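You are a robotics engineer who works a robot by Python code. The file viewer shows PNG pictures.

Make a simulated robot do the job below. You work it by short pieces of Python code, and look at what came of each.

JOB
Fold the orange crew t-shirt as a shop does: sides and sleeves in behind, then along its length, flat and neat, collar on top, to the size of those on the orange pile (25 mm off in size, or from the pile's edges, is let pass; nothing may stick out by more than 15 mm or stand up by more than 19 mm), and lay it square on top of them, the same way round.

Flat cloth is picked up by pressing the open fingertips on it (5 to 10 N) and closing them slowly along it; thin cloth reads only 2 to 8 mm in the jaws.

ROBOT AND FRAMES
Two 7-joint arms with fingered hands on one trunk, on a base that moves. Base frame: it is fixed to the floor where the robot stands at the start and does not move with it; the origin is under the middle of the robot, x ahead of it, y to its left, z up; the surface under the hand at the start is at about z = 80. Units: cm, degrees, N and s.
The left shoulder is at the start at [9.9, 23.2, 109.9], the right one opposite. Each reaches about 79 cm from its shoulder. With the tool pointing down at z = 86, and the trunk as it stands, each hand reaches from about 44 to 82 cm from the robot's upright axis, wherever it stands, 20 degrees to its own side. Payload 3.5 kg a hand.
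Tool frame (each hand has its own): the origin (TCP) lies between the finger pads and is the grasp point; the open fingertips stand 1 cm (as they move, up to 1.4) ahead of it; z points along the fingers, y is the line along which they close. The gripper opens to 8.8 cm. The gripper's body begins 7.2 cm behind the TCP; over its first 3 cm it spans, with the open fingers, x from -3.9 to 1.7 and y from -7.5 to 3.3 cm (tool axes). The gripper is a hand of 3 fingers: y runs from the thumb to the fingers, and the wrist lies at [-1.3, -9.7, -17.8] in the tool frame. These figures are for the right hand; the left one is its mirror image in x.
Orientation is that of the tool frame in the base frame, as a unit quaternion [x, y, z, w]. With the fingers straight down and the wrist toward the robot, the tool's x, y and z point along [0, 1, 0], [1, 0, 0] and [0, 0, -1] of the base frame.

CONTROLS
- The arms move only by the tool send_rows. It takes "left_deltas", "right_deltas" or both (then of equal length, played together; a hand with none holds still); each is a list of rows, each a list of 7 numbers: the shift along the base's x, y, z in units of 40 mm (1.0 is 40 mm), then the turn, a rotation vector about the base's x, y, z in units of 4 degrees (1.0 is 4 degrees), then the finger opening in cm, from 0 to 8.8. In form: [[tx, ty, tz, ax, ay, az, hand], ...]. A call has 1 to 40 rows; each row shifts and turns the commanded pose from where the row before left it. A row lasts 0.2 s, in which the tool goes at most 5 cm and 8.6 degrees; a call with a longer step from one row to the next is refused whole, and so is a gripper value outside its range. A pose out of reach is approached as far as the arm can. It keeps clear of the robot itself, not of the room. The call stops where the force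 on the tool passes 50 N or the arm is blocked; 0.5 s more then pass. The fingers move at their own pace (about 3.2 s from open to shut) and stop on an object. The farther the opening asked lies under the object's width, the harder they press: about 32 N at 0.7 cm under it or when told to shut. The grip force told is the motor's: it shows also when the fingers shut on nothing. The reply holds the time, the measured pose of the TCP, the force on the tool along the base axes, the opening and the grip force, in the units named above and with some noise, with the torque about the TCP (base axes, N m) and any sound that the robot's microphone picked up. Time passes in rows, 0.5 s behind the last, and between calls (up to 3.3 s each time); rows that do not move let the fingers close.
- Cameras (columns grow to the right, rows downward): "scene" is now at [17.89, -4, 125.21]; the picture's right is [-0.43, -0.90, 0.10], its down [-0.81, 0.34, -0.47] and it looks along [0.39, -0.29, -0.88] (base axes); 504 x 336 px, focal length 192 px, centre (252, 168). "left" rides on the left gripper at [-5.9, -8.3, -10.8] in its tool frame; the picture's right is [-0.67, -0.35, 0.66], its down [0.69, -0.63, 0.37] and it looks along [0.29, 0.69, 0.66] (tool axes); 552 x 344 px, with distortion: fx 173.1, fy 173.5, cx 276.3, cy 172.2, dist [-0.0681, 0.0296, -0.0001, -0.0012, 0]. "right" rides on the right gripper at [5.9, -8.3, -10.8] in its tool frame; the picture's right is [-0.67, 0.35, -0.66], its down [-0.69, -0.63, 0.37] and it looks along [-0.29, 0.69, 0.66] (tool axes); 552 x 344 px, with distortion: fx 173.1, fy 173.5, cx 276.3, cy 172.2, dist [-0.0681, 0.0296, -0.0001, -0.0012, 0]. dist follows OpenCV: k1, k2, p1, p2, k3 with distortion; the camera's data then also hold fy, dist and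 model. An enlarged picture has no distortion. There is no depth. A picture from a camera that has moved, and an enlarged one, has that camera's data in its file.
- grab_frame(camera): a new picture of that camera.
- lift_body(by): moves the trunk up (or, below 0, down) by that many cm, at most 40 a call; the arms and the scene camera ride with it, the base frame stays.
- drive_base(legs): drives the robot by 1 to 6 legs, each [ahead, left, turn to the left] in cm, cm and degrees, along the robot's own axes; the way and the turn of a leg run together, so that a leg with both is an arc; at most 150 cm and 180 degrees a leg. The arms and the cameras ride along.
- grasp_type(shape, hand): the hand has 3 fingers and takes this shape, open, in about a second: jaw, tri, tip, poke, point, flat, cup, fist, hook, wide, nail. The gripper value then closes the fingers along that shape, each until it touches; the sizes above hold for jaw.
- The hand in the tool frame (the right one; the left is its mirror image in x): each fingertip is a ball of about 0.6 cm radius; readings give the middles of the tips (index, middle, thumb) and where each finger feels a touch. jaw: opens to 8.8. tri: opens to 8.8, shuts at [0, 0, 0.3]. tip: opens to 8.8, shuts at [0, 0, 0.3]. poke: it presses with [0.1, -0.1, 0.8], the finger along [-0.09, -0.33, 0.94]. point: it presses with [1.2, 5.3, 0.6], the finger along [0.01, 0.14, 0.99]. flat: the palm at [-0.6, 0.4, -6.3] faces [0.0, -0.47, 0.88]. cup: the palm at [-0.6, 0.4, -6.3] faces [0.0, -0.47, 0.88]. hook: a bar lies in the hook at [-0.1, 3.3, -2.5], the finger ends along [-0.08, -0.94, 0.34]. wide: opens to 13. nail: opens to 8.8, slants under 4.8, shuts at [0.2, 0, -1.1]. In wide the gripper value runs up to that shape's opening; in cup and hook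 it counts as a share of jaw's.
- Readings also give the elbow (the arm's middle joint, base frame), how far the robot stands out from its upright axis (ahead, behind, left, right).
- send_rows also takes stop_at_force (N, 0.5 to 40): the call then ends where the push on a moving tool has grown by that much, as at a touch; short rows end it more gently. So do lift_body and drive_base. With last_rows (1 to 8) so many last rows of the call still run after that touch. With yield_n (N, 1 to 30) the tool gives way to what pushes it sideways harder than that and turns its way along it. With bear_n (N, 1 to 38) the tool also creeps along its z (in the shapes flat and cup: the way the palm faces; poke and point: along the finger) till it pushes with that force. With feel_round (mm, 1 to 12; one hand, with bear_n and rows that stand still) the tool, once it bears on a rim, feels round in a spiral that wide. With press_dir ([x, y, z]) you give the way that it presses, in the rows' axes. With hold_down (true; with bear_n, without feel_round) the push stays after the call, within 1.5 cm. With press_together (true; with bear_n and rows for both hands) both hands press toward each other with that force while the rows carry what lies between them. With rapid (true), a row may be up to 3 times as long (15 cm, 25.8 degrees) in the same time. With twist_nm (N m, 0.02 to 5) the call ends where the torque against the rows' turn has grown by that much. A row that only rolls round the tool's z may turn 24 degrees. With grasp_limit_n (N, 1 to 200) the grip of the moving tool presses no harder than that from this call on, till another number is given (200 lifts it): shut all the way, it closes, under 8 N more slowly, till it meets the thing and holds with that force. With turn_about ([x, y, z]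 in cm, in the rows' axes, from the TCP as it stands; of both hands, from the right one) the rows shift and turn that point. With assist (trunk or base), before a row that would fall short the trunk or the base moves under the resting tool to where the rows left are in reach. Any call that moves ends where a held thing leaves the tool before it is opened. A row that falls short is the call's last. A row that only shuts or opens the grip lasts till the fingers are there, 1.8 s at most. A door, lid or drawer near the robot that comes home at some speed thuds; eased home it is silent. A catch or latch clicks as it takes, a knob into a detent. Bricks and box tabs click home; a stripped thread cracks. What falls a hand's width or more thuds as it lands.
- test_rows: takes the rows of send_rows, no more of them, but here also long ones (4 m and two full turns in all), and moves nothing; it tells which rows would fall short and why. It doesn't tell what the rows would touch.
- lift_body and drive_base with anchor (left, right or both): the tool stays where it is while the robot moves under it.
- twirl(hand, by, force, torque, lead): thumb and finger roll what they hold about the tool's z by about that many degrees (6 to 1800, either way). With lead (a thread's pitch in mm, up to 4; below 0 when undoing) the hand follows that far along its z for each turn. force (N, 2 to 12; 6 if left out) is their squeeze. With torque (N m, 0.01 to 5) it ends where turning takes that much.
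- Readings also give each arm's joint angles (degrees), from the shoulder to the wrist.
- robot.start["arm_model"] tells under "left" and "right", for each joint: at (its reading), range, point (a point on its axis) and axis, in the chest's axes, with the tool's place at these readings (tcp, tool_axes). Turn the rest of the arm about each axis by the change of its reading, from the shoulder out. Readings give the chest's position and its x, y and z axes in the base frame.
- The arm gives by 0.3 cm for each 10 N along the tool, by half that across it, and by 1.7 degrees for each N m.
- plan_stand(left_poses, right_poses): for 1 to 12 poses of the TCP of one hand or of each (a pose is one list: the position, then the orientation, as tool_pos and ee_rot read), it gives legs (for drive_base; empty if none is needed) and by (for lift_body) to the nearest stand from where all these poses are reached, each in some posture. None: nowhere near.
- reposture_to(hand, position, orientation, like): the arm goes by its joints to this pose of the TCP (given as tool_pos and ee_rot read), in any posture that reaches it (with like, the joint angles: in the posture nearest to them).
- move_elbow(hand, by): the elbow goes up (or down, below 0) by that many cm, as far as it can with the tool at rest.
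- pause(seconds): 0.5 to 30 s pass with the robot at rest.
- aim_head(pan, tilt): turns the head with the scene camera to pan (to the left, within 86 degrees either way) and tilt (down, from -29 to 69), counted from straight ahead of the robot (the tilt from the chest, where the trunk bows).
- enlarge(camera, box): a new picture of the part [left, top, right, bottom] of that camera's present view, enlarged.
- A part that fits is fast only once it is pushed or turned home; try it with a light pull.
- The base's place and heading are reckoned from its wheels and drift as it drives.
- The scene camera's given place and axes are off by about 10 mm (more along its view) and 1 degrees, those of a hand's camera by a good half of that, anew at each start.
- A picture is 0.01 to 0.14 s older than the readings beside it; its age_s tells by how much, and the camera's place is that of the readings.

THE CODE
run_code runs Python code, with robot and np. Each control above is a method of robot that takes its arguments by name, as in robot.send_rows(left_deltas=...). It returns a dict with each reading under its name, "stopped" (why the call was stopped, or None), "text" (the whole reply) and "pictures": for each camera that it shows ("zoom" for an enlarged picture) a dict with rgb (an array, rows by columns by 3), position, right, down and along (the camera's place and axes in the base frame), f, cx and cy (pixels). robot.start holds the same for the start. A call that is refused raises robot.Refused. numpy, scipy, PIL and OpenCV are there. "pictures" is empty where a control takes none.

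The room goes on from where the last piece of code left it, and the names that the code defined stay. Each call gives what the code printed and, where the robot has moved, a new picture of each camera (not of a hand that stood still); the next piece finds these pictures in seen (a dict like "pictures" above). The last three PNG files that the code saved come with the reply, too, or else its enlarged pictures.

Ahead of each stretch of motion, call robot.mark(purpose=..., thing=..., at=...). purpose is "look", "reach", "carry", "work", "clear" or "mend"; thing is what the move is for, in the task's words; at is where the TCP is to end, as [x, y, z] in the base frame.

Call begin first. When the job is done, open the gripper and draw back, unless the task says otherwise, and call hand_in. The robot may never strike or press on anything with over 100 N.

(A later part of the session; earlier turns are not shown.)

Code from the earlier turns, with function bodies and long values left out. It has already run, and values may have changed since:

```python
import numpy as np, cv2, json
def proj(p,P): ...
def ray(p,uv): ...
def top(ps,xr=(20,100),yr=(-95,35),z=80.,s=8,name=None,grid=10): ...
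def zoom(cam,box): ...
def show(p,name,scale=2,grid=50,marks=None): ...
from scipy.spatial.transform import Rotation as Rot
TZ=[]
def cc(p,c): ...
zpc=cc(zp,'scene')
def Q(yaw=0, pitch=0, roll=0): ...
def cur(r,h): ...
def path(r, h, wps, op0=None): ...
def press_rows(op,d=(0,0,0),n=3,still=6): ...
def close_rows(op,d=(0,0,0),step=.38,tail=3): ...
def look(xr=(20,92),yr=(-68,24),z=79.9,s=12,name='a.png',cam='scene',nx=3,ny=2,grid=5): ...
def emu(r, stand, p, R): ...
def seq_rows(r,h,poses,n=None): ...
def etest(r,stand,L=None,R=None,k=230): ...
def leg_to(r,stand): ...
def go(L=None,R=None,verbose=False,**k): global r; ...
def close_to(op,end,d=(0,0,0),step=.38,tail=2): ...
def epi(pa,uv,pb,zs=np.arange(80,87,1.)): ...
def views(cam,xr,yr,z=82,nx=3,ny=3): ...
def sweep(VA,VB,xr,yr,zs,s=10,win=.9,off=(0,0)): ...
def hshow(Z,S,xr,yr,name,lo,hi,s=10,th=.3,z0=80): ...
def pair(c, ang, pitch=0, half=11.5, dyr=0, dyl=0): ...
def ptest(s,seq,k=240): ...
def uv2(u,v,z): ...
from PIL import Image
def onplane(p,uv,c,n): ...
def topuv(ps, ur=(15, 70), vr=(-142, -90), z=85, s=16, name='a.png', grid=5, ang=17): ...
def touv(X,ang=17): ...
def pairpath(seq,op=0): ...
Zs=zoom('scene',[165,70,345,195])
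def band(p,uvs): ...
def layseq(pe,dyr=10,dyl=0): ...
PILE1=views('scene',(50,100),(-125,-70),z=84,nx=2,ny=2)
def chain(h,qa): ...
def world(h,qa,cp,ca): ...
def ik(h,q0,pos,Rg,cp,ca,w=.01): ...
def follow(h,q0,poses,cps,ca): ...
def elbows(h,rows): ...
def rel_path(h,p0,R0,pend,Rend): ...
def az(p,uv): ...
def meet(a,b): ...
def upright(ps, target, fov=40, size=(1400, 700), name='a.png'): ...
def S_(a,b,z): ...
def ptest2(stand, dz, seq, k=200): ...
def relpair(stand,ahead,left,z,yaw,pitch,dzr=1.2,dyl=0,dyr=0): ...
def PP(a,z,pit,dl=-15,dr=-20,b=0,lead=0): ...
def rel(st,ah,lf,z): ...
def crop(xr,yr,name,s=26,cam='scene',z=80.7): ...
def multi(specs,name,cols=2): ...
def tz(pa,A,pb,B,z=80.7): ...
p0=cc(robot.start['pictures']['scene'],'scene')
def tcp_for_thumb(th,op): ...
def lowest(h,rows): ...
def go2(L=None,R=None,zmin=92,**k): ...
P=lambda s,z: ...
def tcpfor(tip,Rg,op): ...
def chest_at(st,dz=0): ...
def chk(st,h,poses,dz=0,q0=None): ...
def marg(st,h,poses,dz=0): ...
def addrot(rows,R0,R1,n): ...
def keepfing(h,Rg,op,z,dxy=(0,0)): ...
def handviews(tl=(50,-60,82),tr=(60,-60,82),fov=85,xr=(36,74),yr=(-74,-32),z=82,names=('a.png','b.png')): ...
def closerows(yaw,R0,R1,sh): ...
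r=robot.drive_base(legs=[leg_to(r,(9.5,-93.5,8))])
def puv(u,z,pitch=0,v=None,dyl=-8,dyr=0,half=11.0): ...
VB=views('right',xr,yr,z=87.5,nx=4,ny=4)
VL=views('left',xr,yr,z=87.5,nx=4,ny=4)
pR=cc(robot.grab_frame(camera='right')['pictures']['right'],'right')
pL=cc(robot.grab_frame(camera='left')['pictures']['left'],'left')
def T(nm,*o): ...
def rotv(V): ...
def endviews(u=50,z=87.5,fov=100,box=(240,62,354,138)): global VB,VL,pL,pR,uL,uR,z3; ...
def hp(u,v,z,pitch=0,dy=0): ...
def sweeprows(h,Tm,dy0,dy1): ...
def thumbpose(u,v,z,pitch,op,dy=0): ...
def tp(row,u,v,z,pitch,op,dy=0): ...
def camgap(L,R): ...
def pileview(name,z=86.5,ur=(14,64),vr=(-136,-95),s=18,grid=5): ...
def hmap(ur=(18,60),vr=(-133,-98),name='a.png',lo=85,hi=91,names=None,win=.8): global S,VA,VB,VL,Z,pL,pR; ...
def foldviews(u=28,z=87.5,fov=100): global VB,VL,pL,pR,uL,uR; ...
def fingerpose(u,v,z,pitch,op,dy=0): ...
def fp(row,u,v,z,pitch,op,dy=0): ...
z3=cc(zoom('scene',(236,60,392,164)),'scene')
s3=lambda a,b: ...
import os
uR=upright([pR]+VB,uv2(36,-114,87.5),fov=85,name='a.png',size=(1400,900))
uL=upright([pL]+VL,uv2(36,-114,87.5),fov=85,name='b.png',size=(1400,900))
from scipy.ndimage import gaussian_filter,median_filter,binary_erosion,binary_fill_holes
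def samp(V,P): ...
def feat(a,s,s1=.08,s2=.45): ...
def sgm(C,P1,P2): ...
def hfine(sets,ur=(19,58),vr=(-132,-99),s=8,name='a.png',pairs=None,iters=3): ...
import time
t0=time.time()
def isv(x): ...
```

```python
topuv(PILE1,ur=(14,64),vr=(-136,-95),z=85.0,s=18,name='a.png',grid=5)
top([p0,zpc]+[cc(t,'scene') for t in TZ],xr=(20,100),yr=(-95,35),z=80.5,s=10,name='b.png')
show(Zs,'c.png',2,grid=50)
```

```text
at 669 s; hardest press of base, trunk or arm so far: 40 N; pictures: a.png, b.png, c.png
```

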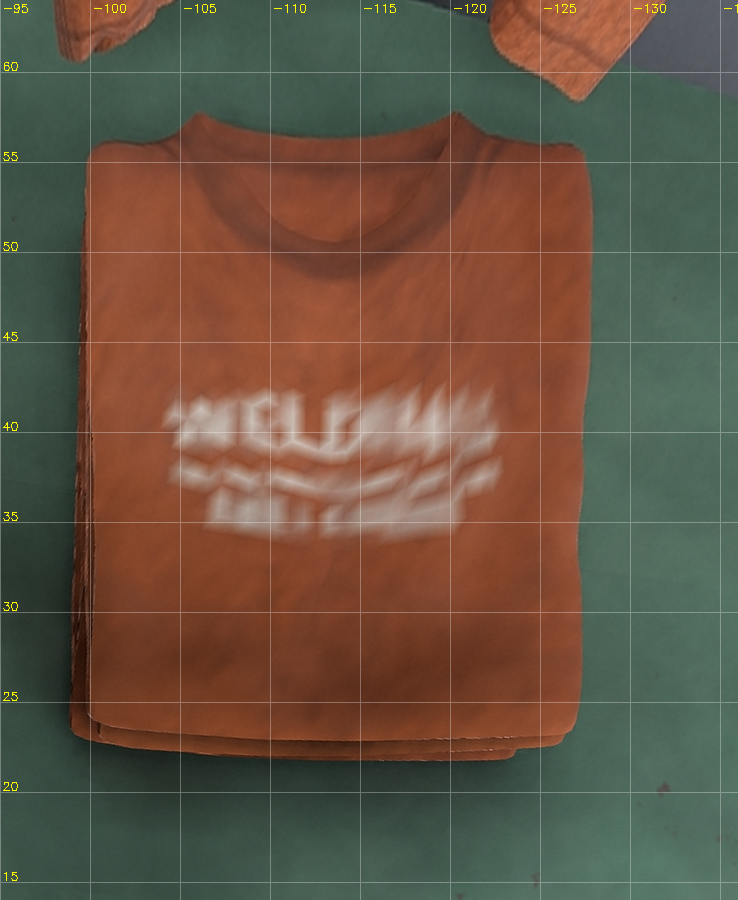

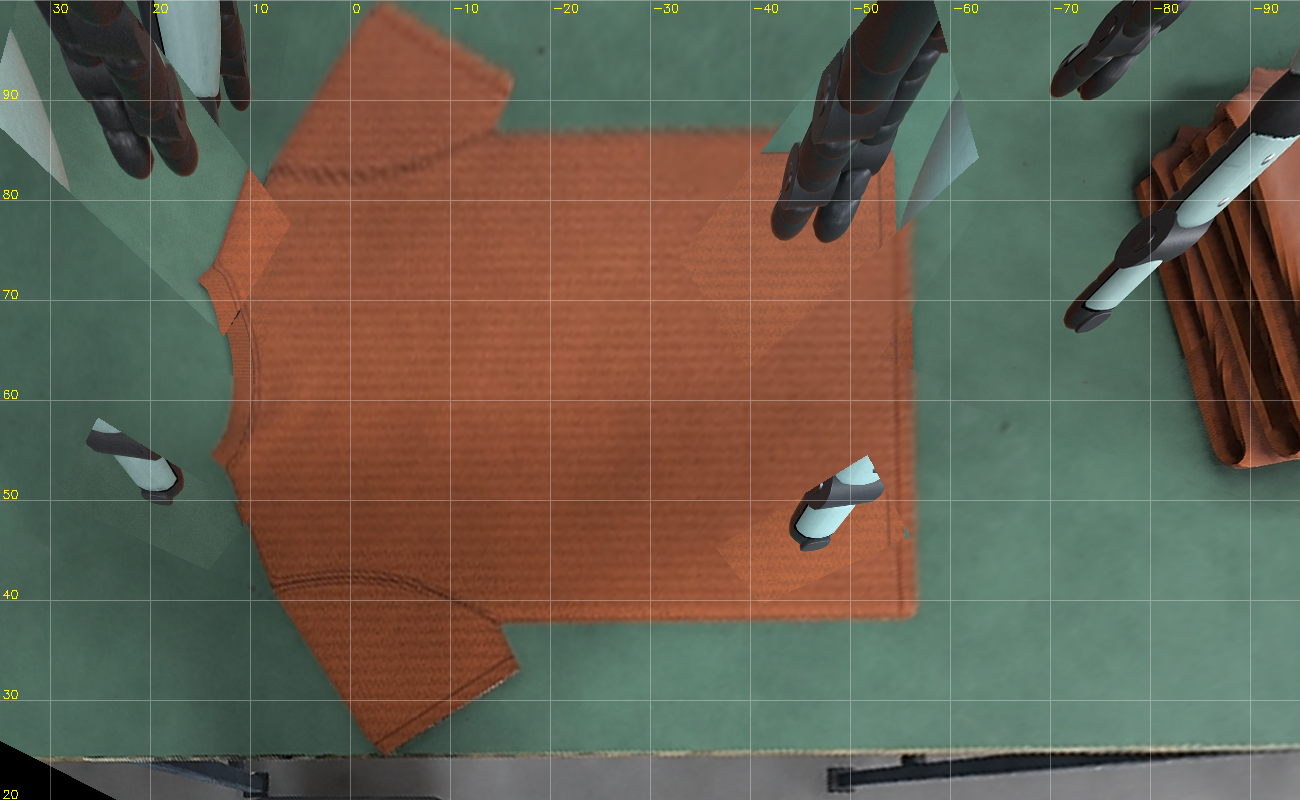

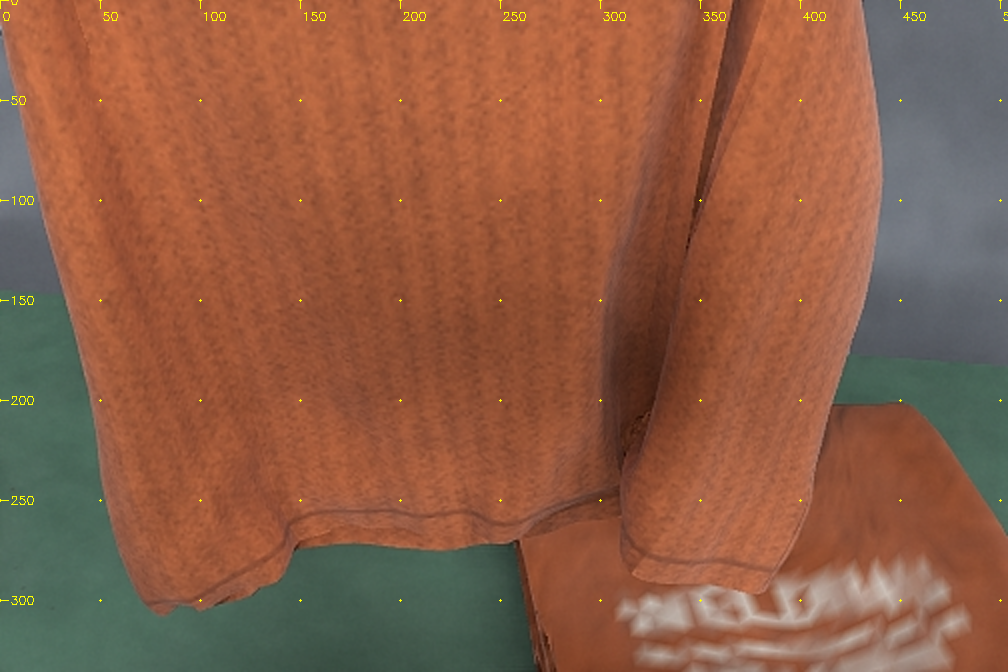

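```python
def reach(h,p,Rg):
    p0,R0=cur(r,h);n=12
    d=(p-p0)/4/n;rv=np.degrees((Rg*R0.inv()).as_rotvec())/4/n
    t=robot.test_rows(**{h+'_deltas':[[*map(float,d),*map(float,rv),3.]]*n})['text']
    return 'ok' if 'fall short' not in t else 'SHORT'
for h,v,sg in(('left',-107,-1),('right',-123,1)):
    for dy in(0,30,50,70):
        print(h,dy,[(pt,u,reach(h,*hp(u,v,86.5,pt,sg*dy))) for pt in(-8,0,8) for u in(55,58)])
```

```text
left 0 [(-8, 55, 'SHORT'), (-8, 58, 'SHORT'), (0, 55, 'SHORT'), (0, 58, 'SHORT'), (8, 55, 'ok'), (8, 58, 'SHORT')]
left 30 [(-8, 55, 'SHORT'), (-8, 58, 'SHORT'), (0, 55, 'SHORT'), (0, 58, 'SHORT'), (8, 55, 'ok'), (8, 58, 'SHORT')]
left 50 [(-8, 55, 'SHORT'), (-8, 58, 'SHORT'), (0, 55, 'SHORT'), (0, 58, 'SHORT'), (8, 55, 'ok'), (8, 58, 'SHORT')]
left 70 [(-8, 55, 'SHORT'), (-8, 58, 'SHORT'), (0, 55, 'SHORT'), (0, 58, 'SHORT'), (8, 55, 'SHORT'), (8, 58, 'SHORT')]
right 0 [(-8, 55, 'SHORT'), (-8, 58, 'SHORT'), (0, 55, 'ok'), (0, 58, 'SHORT'), (8, 55, 'ok'), (8, 58, 'ok')]
right 30 [(-8, 55, 'SHORT'), (-8, 58, 'SHORT'), (0, 55, 'SHORT'), (0, 58, 'SHORT'), (8, 55, 'ok'), (8, 58, 'SHORT')]
right 50 [(-8, 55, 'SHORT'), (-8, 58, 'SHORT'), (0, 55, 'SHORT'), (0, 58, 'SHORT'), (8, 55, 'SHORT'), (8, 58, 'SHORT')]
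right 70 [(-8, 55, 'SHORT'), (-8, 58, 'SHORT'), (0, 55, 'SHORT'), (0, 58, 'SHORT'), (8, 55, 'SHORT'), (8, 58, 'SHORT')]
at 669 s; hardest press of base, trunk or arm so far: 40 N; pictures: scene
```

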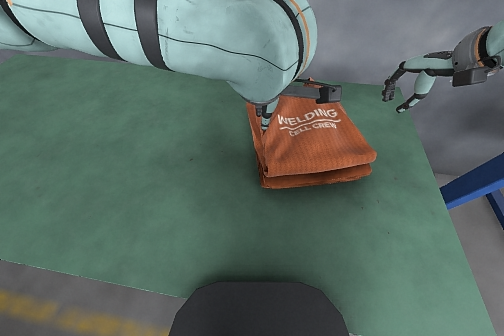

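```python
def QL(dy,lean,pitch=0):
    return Rot.from_euler('z',17,degrees=True)*Rot.from_euler('y',-lean,degrees=True)*Rot.from_euler('z',-17,degrees=True)*Q(17+dy,pitch)
for h,v,sg in(('left',-107,-1),('right',-123,1)):
    for dy in(40,60,80):
        print(h,dy,[(ln,u,reach(h,np.array(uv2(u,v,86.5)),QL(sg*dy,ln))) for ln in(15,25,35) for u in(55,58)])
p,Rg=hp(58,-107,86.5,0,-20)
p0_,R0_=cur(r,'left');n=12
print(robot.test_rows(left_deltas=[[*map(float,(p-p0_)/4/n),*map(float,np.degrees((Rg*R0_.inv()).as_rotvec())/4/n),3.]]*n)['text'])
ps=lambda a:[*map(float,a[0]),*map(float,a[1].as_quat())]
print(robot.plan_stand(left_poses=[ps(hp(55,-107,86,-8,-10)),ps(hp(58,-107,87,0,-10))],right_poses=[ps(hp(55,-123,86,-8,10)),ps(hp(58,-123,87,0,10))]))
```

```text
left 40 [(15, 55, 'ok'), (15, 58, 'SHORT'), (25, 55, 'ok'), (25, 58, 'ok'), (35, 55, 'ok'), (35, 58, 'ok')]
left 60 [(15, 55, 'ok'), (15, 58, 'SHORT'), (25, 55, 'ok'), (25, 58, 'ok'), (35, 55, 'ok'), (35, 58, 'ok')]
left 80 [(15, 55, 'SHORT'), (15, 58, 'SHORT'), (25, 55, 'ok'), (25, 58, 'SHORT'), (35, 55, 'ok'), (35, 58, 'ok')]
right 40 [(15, 55, 'ok'), (15, 58, 'SHORT'), (25, 55, 'ok'), (25, 58, 'ok'), (35, 55, 'ok'), (35, 58, 'ok')]
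right 60 [(15, 55, 'SHORT'), (15, 58, 'SHORT'), (25, 55, 'ok'), (25, 58, 'SHORT'), (35, 55, 'ok'), (35, 58, 'SHORT')]
right 80 [(15, 55, 'SHORT'), (15, 58, 'SHORT'), (25, 55, 'SHORT'), (25, 58, 'SHORT'), (35, 55, 'SHORT'), (35, 58, 'SHORT')]
left hand would fall short: row 11, 12 (row 11: the arm is stretched; short by 1.2 cm and 0.0 degrees; the last pose is in reach with the trunk moved by -10.0 cm; with assist the robot looks for a place from which the rows are in reach)
left fingertips at the last pose, as now bent (base frame): [[88.6, -85.9, 86.1], [88.6, -84.5, 86.1], [85.0, -85.2, 86.1]]
{'stopped': None, 'text': 'legs: None\nby: None', 'legs': None, 'by': None, 'pictures': {}}
at 669 s; hardest press of base, trunk or arm so far: 40 N; pictures: scene
```

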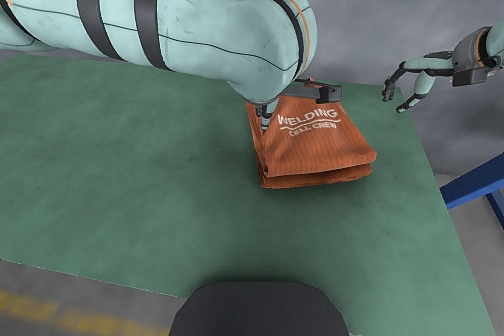

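```python
hL=(np.array(uv2(54.6,-107.0,92.0)),QL(-55,25,-8));hR=(np.array(uv2(55.0,-123.0,92.5)),QL(45,22,-6))
for h,a in(('left',hL),('right',hR)):
    print(h,[reach(h,a[0]+np.array(uv2(du,0,dz)),a[1]) for du,dz in((0,0),(0,-5.8),(2,-4.5))],'cam',touv(a[0]+a[1].apply([5.9*(1 if h=='right' else -1),-8.3,-10.8])).round(1),'y',touv(a[1].apply([0,1,0])).round(2))
L_=path(r,'left',[(9,np.array(uv2(49,-105.5,96)),QL(-42,19,-6),3.6),(14,*hL,3.6)],2.4)
R_=path(r,'right',[(9,np.array(uv2(49.5,-124.5,96)),QL(35,17,-5),3.6),(14,*hR,3.6)],2.4)
camgap(L_,R_);print(lowest('left',L_),lowest('right',R_))
print(robot.test_rows(left_deltas=L_,right_deltas=R_)['text'])
```

```text
left ['ok', 'ok', 'ok'] cam [  41.7 -104.9   99.1] y [ 0.57 -0.81  0.11]
right ['ok', 'ok', 'SHORT'] cam [  42.1 -123.9   99.8] y [0.69 0.7  0.17]
cams 18.7 18.4
[ 46.61176799 -68.46560543 108.29346468] [  52.28400717 -119.6866019   108.78876206]
every row is in reach
left fingertips at the last pose, as now bent (base frame): [[84.7, -87.7, 91.7], [85.5, -86.6, 92.2], [82.2, -85.2, 91.5]]
right fingertips at the last pose, as now bent (base frame): [[89.1, -99.7, 92.5], [90.3, -100.4, 92.8], [87.9, -103.1, 92.1]]
at 669 s; hardest press of base, trunk or arm so far: 40 N; pictures: scene
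```

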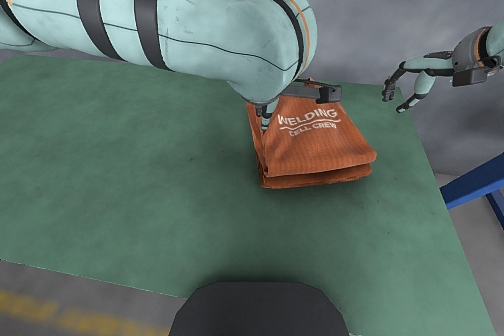

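```python
robot.mark(purpose="reach",thing="orange crew t-shirt (collar tips)",at=[float(x) for x in hR[0]])
go2(L_,R_)
endviews(u=52,fov=90)
```

```text
t: 672.8 | stopped: None | left_tool_pos: [83.55, -86.35, 91.98] | left_force: [-1.2, -0.2, -0.9] | left_opening: 3.42 | left_gripper_force: 0.0 | right_tool_pos: [88.62, -101.54, 92.64] | right_force: [0.3, -0.7, -0.1] | right_opening: 3.58 | right_gripper_force: 0.1 | robot x, y, heading: [9.24, -93.57, 7.4]
elbows [46.5, -68.0, 108.1] [52.1, -120.8, 109.2]
at 673 s; hardest press of base, trunk or arm so far: 40 N; pictures: scene, right, left, a.png, b.png, c.png
```

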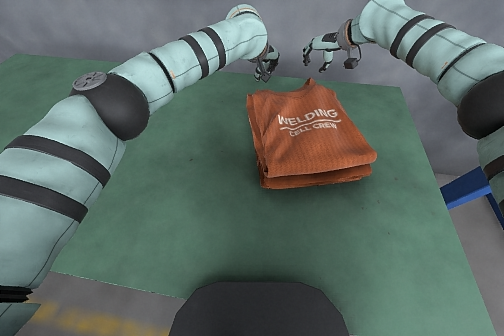

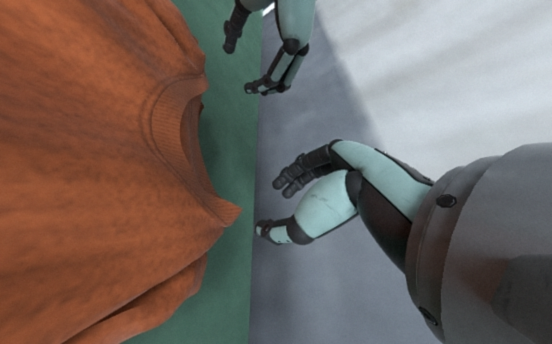

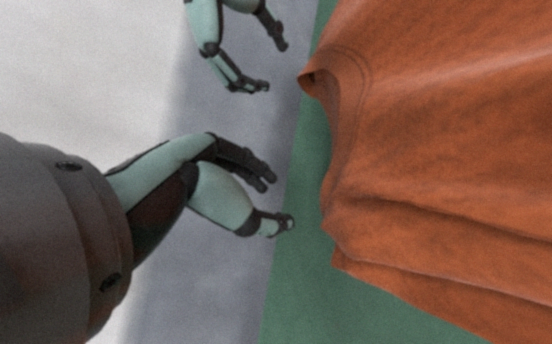

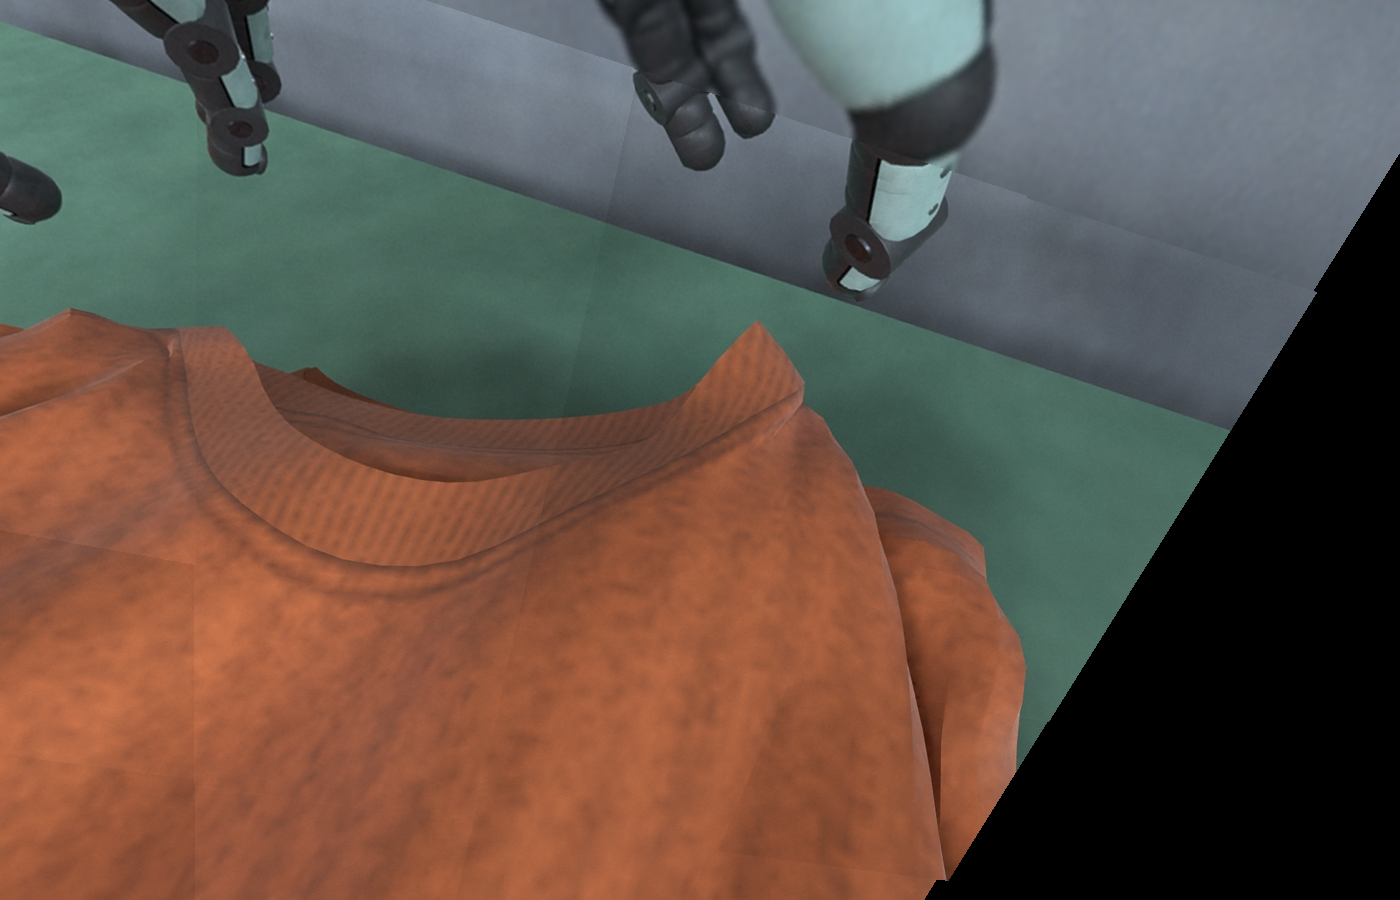

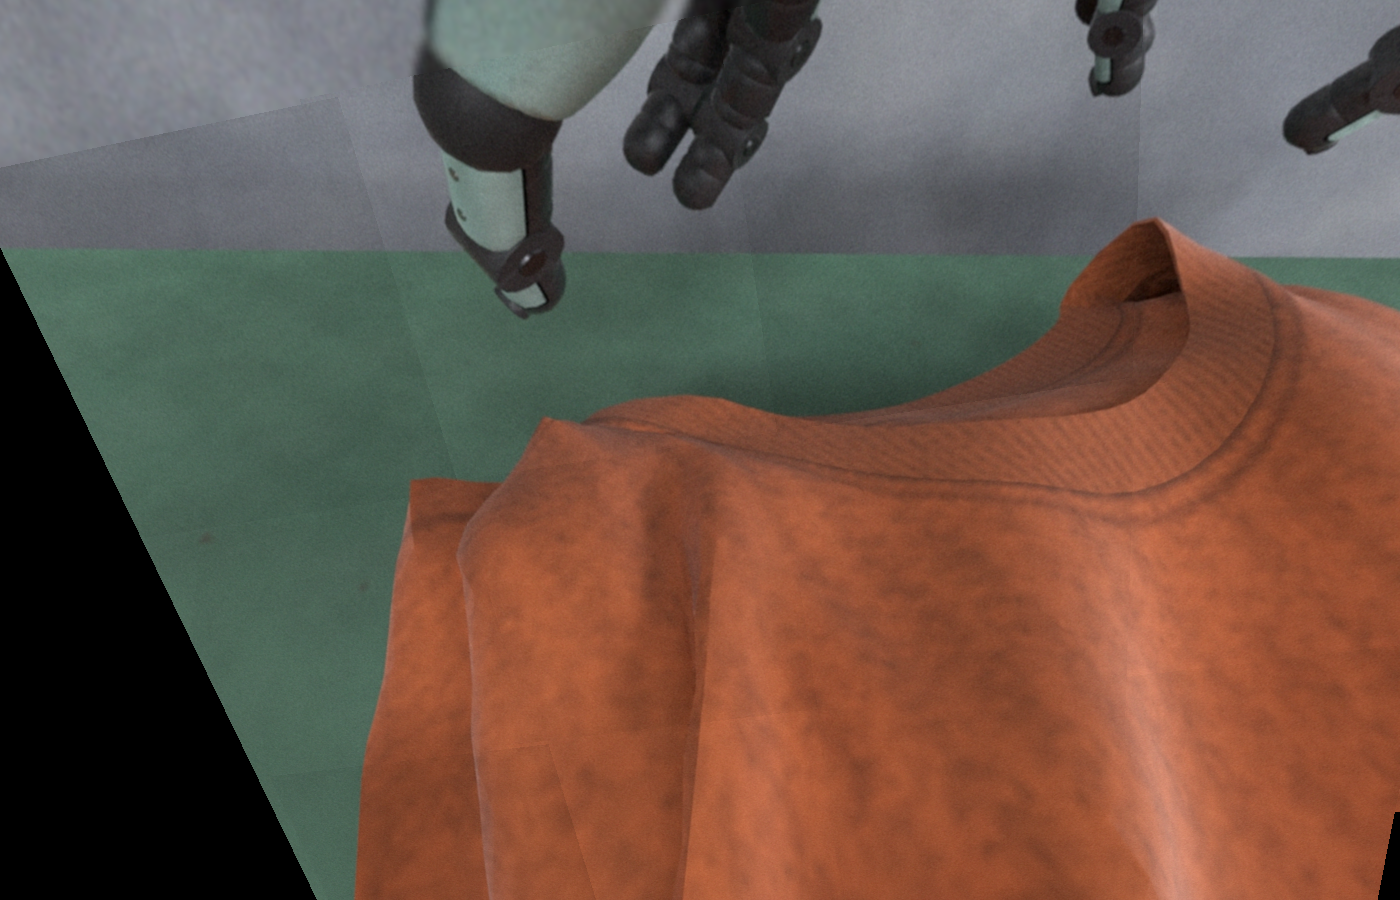

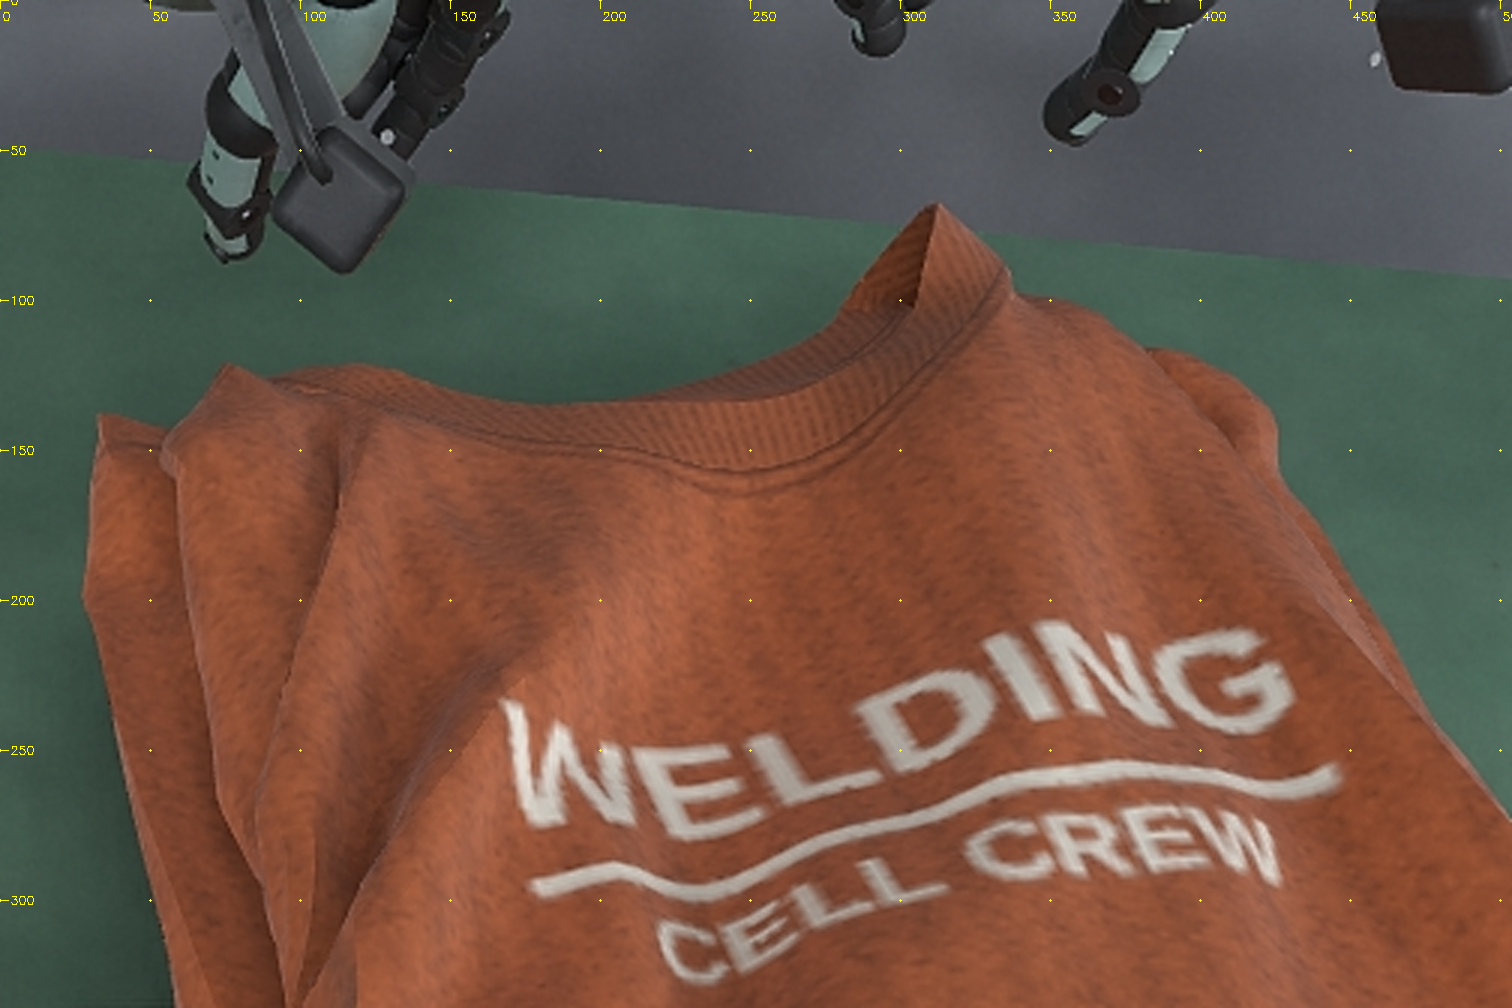

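```python
s3=lambda a,b:(z3,(a/3,b/3))
T('right tip top',(uL,(1158,218)),(uR,(758,320)),s3(939,203))
T('right rib base',(uL,(1262,275)),(uR,(803,384)),s3(1009,268))
T('left shoulder pt',(uL,(547,417)),(uR,(72,309)),s3(228,364))
T('left rib far',(uL,(690,395)),(uR,(226,327)),s3(358,364))
T('left rib base',(uL,(625,424)),(uR,(176,335)))
T('left hem corner',(uL,(412,479)),s3(100,414))
for nm,X in(('pile Ltip',(56.3,-108.2,84.4)),('pile Ltip',(55.8,-108.2,84.4)),('pile Rtip',(56.3,-123,84.4)),('pile neck',(54.9,-115.5,84.4)),('pile Rsh',(54.6,-128.5,84.4))):
    print(nm,proj(uR,np.array(uv2(*X))).round(0),proj(uL,np.array(uv2(*X))).round(0))
u5=upright([pR]+VB,uv2(53,-110,87),fov=35,name='a.png',size=(1300,800))
u6=upright([pL]+VL,uv2(53,-121,87),fov=35,name='b.png',size=(1300,800))
```

```text
right tip top [  55.1 -122.9   89. ] [0.12, 0.08, 0.19]
right rib base [  52.7 -124.1   88.7] [0.3, 0.47, 0.2]
left shoulder pt [  52.8 -104.9   88.5] [0.21, 0.03, 0.19]
left rib far [  53.7 -108.3   87.5] [0.13, 0.13, 0.25]
left rib base [  53.5 -106.6   87.3] [0.04, 0.04]
left hem corner [  53.3 -101.8   87.1] [0.19, 0.19]
pile Ltip [322. 353.] [661. 421.]
pile Ltip [313. 363.] [666. 433.]
pile Rtip [759. 416.] [1073.  328.]
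pile neck [512. 414.] [901. 400.]
pile Rsh [943. 487.] [1238.  326.]
at 673 s; hardest press of base, trunk or arm so far: 40 N; pictures: a.png, b.png
```

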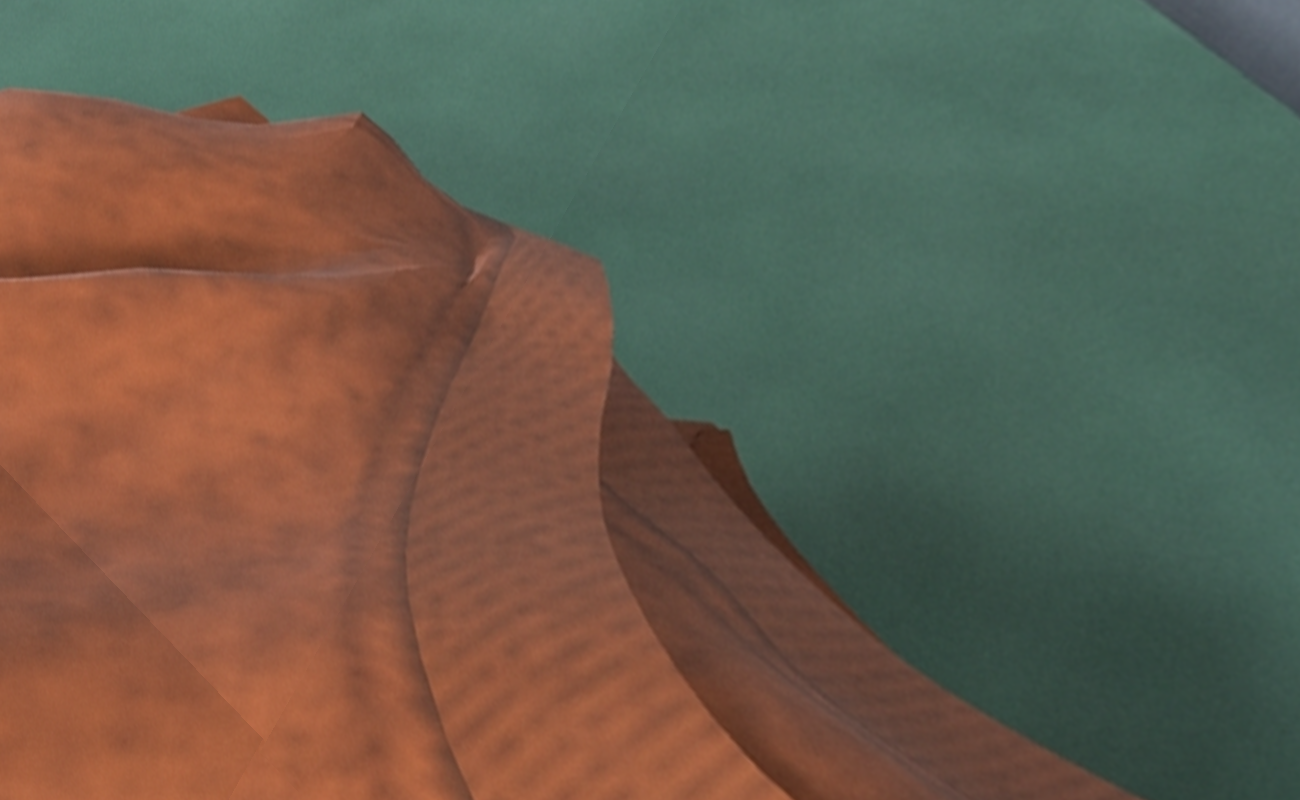

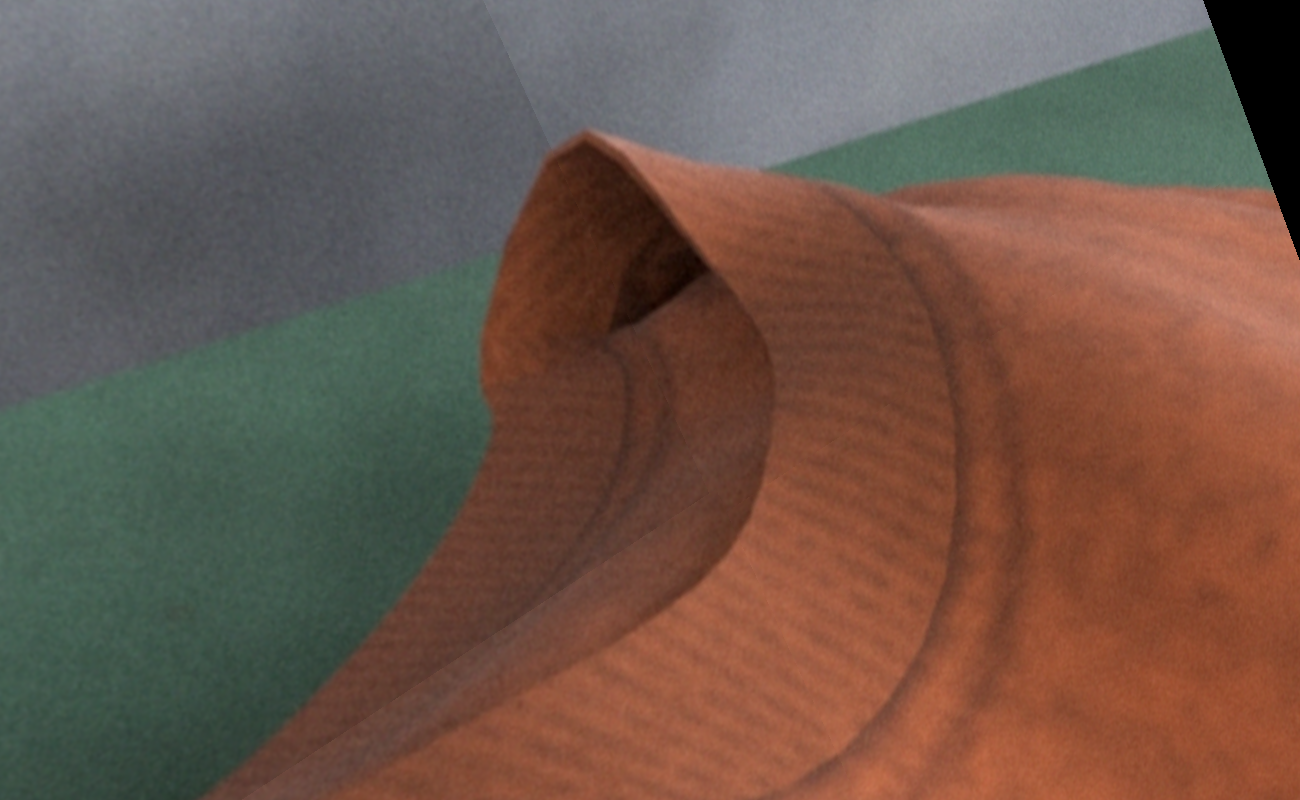

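```python
T('right true tip',(uL,(1061,313)),(uR,(690,392)))
T('right rib seam inner',(uL,(1122,303)),(uR,(668,432)))
def hit(view,px,z):
    d=ray(view,px);o=np.array(view['position']);return touv(o+d*(z-o[2])/d[2]).round(1)
for z in(86.2,86.6,87.0):
    print(z,'R view back edge',[tuple(hit(uR,p,z)[:2]) for p in((258,364),(300,379),(380,407),(470,419),(580,416),(660,404))])
    print(z,'L view back edge',[tuple(hit(uL,p,z)[:2]) for p in((810,415),(900,403),(980,376),(1030,346),(1060,315))])
    print(z,'R view back seam',[tuple(hit(uR,p,z)[:2]) for p in((285,403),(330,425),(400,445),(520,453),(620,446))])
    print(z,'L view back seam',[tuple(hit(uL,p,z)[:2]) for p in((900,415),(1000,393),(1080,358),(1118,320))])
print('front edge',[tuple(hit(uR,p,87.8)[:2]) for p in((258,368),(275,405),(330,450),(450,481),(550,465),(640,440))])
robot.mark(purpose="reach",thing="orange crew t-shirt (back of the collar)",at=[float(x) for x in uv2(53.2,-120.2,86.3)])
r=robot.grasp_type(shape='poke',hand='left');r=robot.grasp_type(shape='poke',hand='right');print(r['text'])
```

```text
right true tip [  55.3 -121.    86.1] [0.04, 0.04]
right rib seam inner [  53.2 -121.    87.4] [0.48, 0.48]
86.2 R view back edge [(np.float64(53.8), np.float64(-108.4)), (np.float64(53.5), np.float64(-110.0)), (np.float64(52.9), np.float64(-112.8)), (np.float64(53.0), np.float64(-115.4)), (np.float64(53.6), np.float64(-118.3)), (np.float64(54.5), np.float64(-120.4))]
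86.2 L view back edge [(np.float64(53.5), np.float64(-111.6)), (np.float64(53.2), np.float64(-114.1)), (np.float64(53.4), np.float64(-116.8)), (np.float64(54.2), np.float64(-119.0)), (np.float64(55.2), np.float64(-120.8))]
86.2 R view back seam [(np.float64(52.5), np.float64(-110.1)), (np.float64(52.0), np.float64(-111.8)), (np.float64(51.7), np.float64(-114.0)), (np.float64(52.1), np.float64(-117.2)), (np.float64(52.8), np.float64(-119.7))]
86.2 L view back seam [(np.float64(52.7), np.float64(-113.8)), (np.float64(52.7), np.float64(-116.9)), (np.float64(53.2), np.float64(-120.0)), (np.float64(54.4), np.float64(-122.3))]
86.6 R view back edge [(np.float64(53.5), np.float64(-108.9)), (np.float64(53.1), np.float64(-110.4)), (np.float64(52.6), np.float64(-113.1)), (np.float64(52.6), np.float64(-115.7)), (np.float64(53.3), np.float64(-118.5)), (np.float64(54.1), np.float64(-120.5))]
86.6 L view back edge [(np.float64(53.1), np.float64(-111.3)), (np.float64(52.8), np.float64(-113.8)), (np.float64(53.1), np.float64(-116.4)), (np.float64(53.8), np.float64(-118.5)), (np.float64(54.8), np.float64(-120.3))]
86.6 R view back seam [(np.float64(52.2), np.float64(-110.5)), (np.float64(51.7), np.float64(-112.2)), (np.float64(51.4), np.float64(-114.3)), (np.float64(51.8), np.float64(-117.4)), (np.float64(52.5), np.float64(-119.8))]
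86.6 L view back seam [(np.float64(52.4), np.float64(-113.5)), (np.float64(52.3), np.float64(-116.5)), (np.float64(52.9), np.float64(-119.5)), (np.float64(54.0), np.float64(-121.8))]
87.0 R view back edge [(np.float64(53.1), np.float64(-109.3)), (np.float64(52.8), np.float64(-110.8)), (np.float64(52.2), np.float64(-113.4)), (np.float64(52.3), np.float64(-115.9)), (np.float64(52.9), np.float64(-118.7)), (np.float64(53.8), np.float64(-120.6))]
87.0 L view back edge [(np.float64(52.7), np.float64(-111.1)), (np.float64(52.4), np.float64(-113.5)), (np.float64(52.7), np.float64(-116.0)), (np.float64(53.4), np.float64(-118.1)), (np.float64(54.3), np.float64(-119.8))]
87.0 R view back seam [(np.float64(51.9), np.float64(-110.9)), (np.float64(51.4), np.float64(-112.5)), (np.float64(51.1), np.float64(-114.6)), (np.float64(51.5), np.float64(-117.6)), (np.float64(52.2), np.float64(-119.9))]
87.0 L view back seam [(np.float64(52.0), np.float64(-113.3)), (np.float64(52.0), np.float64(-116.1)), (np.float64(52.5), np.float64(-119.0)), (np.float64(53.6), np.float64(-121.2))]
front edge [(np.float64(52.3), np.float64(-110.3)), (np.float64(51.1), np.float64(-111.5)), (np.float64(50.1), np.float64(-113.6)), (np.float64(49.8), np.float64(-116.7)), (np.float64(50.6), np.float64(-118.8)), (np.float64(51.8), np.float64(-120.6))]
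t: 676.0
left_tool_pos: [83.56, -86.35, 91.97]
left_ee_rot: [0.877, 0.443, 0.181, -0.03]
left_force: [-1.2, -0.1, -1.0]
left_moment: [0.04, -0.23, -0.06]
left_opening: 0.0
left_gripper_force: 0.1
left_shape: poke
left_fingertips: [[-0.18, 0.1, 0.21], [0.8, -0.36, -3.9], [-0.5, -0.18, -3.5]]
left_joint angles: [99.2, 20.6, -68.9, 46.0, 77.4, -56.1, 18.2]
left_elbow: [46.5, -68.0, 108.1]
right_tool_pos: [88.63, -101.53, 92.63]
right_ee_rot: [0.246, 0.956, 0.05, 0.153]
right_force: [0.2, -0.7, -0.2]
right_moment: [0.04, -0.09, 0.09]
right_opening: 0.0
right_gripper_force: 0.0
right_shape: poke
right_fingertips: [[0.19, 0.46, 0.42], [-0.9, -0.37, -3.56], [0.97, 0.09, -3.09]]
right_joint angles: [95.0, 42.5, -73.2, 41.2, 126.5, -50.6, -37.3]
right_elbow: [52.1, -120.8, 109.2]
trunk travel left (down, up): [-16.5, 28.9]
robot x, y, heading: [9.24, -93.57, 7.4]
stands out: [80.0, 26.0, 30.0, 38.0]
chest position: [13.63, -93.19, 108.45]
chest axes: [[0.9668, 0.1241, -0.2234], [-0.1271, 0.9919, 0.0008], [0.2217, 0.0277, 0.9747]]
head pan, tilt: [0.0, 45.0]
hardest press of base, trunk or arm so far: 40 N
stops so far: 3
at 676 s; hardest press of base, trunk or arm so far: 40 N; pictures: scene, right, left
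```

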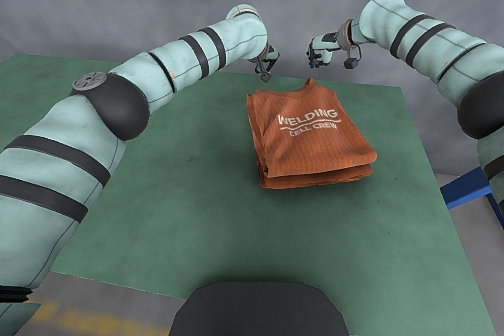

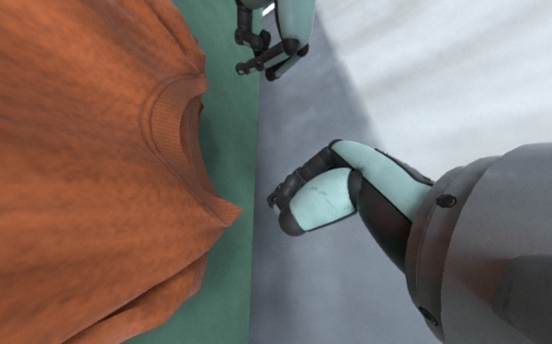

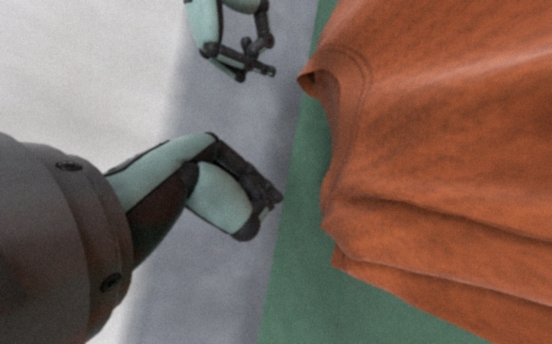

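```python
z5=cc(zoom('scene',(235,20,370,110)),'scene');show(z5,'a.png',3,grid=50)
def pk(h,u,v,z,Rg):
    # pose that puts the middle of the poking fingertip at u,v,z
    t=np.array(r[h+'_fingertips'][0]);return np.array(uv2(u,v,z))-Rg.apply(t),Rg
for h,P,cands in(('left',(54.5,-110.7,86.1),((-55,25,-8),(-55,27,-14),(-45,22,-10),(-35,20,-8))),('right',(55.2,-120.2,86.1),((45,22,-6),(50,28,-14),(40,24,-12),(30,18,-8)))):
    for c in cands:
        a=pk(h,*P,QL(*c));print(h,c,reach(h,*a),'knuckle',touv(a[0]+a[1].apply([0,-3.6,-3.4])).round(1),'cam',touv(a[0]+a[1].apply([5.9*(1 if h=='right' else -1),-8.3,-10.8])).round(1))
```

```text
left (-55, 25, -8) ok knuckle [  51.3 -108.    89.1] cam [  41.6 -108.4   93.4]
left (-55, 27, -14) SHORT knuckle [  51.2 -108.4   89.4] cam [  41.7 -109.5   93.9]
left (-45, 22, -10) SHORT knuckle [  51.1 -108.4   89.2] cam [  42.  -110.2   94.3]
left (-35, 20, -8) ok knuckle [  50.8 -108.7   89.1] cam [  42.1 -111.5   94.4]
right (45, 22, -6) ok knuckle [  51.4 -122.9   89.1] cam [  42.  -121.5   93.8]
right (50, 28, -14) ok knuckle [  51.4 -122.6   89.4] cam [  41.9 -121.    93.8]
right (40, 24, -12) ok knuckle [  51.2 -122.4   89.3] cam [  42.3 -119.8   94.4]
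right (30, 18, -8) ok knuckle [  51.1 -122.1   89.3] cam [  42.8 -118.8   95. ]
at 676 s; hardest press of base, trunk or arm so far: 40 N; pictures: scene, a.png
```

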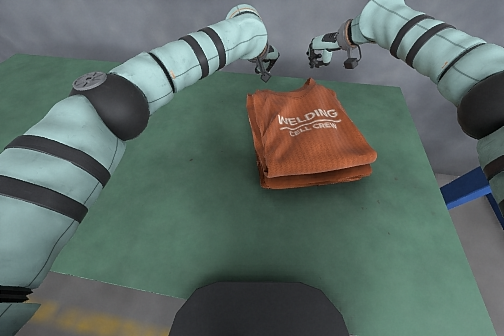

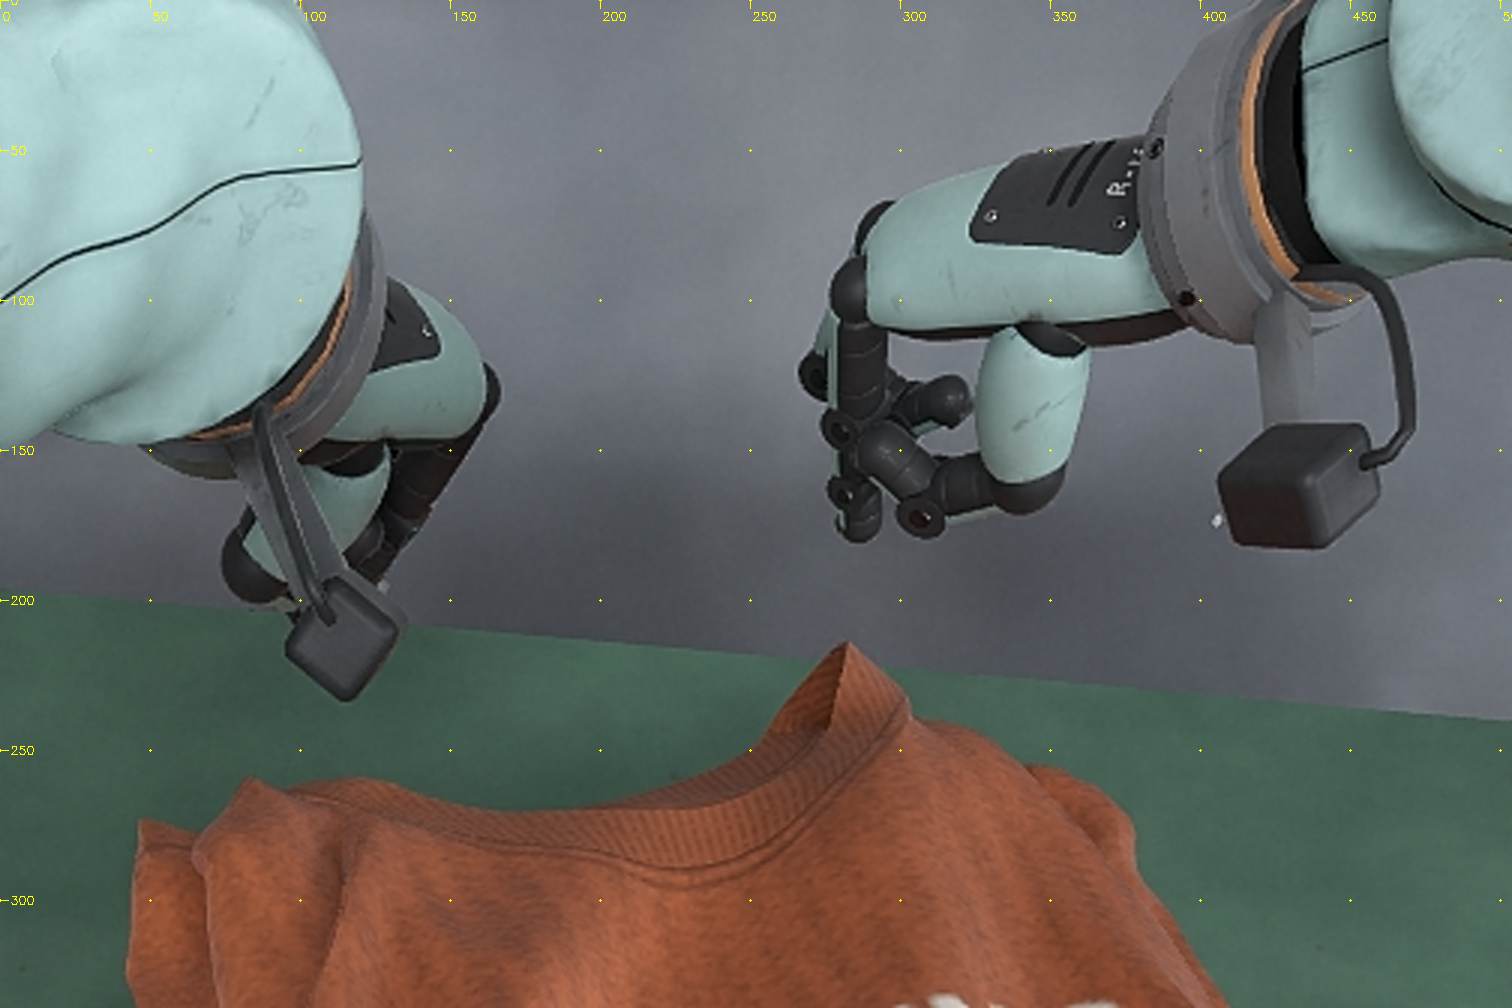

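```python
robot.mark(purpose="reach",thing="orange crew t-shirt (back of the collar and fold)",at=[float(x) for x in uv2(25.5,-115.3,91.5)])
r=robot.grasp_type(shape='jaw',hand='right');print(r['right_fingertips'],r['left_fingertips'],r['right_opening'])
RL=QL(-55,25,-8)
for dy in(60,75,85): print(dy,[reach('right',*hp(u,-115.3,88.3,0,dy)) for u in(26,22)])
R_=path(r,'right',[(6,np.array(uv2(45,-121.5,96.5)),QL(55,14,-4),8.8),(15,*hp(25.8,-115.3,92,0,80),8.8)],8.8)
L_=path(r,'left',[(6,*pk('left',52.8,-110.8,89.2,RL),0),(15,*pk('left',52.7,-110.9,86.7,RL),0)],0)
camgap(L_,R_);print(lowest('left',L_),lowest('right',R_))
print(robot.test_rows(left_deltas=L_,right_deltas=R_)['text'])
```

```text
[[0.45, 4.84, 0.29], [-0.86, 4.37, 0.4], [-0.03, -4.67, 0.18]] [[-0.18, 0.1, 0.21], [0.8, -0.36, -3.9], [-0.5, -0.18, -3.5]] 8.0
60 ['ok', 'ok']
75 ['ok', 'ok']
85 ['ok', 'ok']
cams 19.0 18.4
[ 46.41155574 -71.99571343 105.4930734 ] [  52.3865796  -120.04266657  109.02270545]
every row is in reach
left fingertips at the last pose, as now bent (base frame): [[82.7, -90.6, 86.7], [81.7, -90.5, 90.8], [81.2, -91.4, 90.0]]
right fingertips at the last pose, as now bent (base frame): [[57.3, -98.1, 91.6], [58.8, -97.7, 91.7], [59.0, -107.7, 91.9]]
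at 677 s; hardest press of base, trunk or arm so far: 40 N; pictures: scene, right
```

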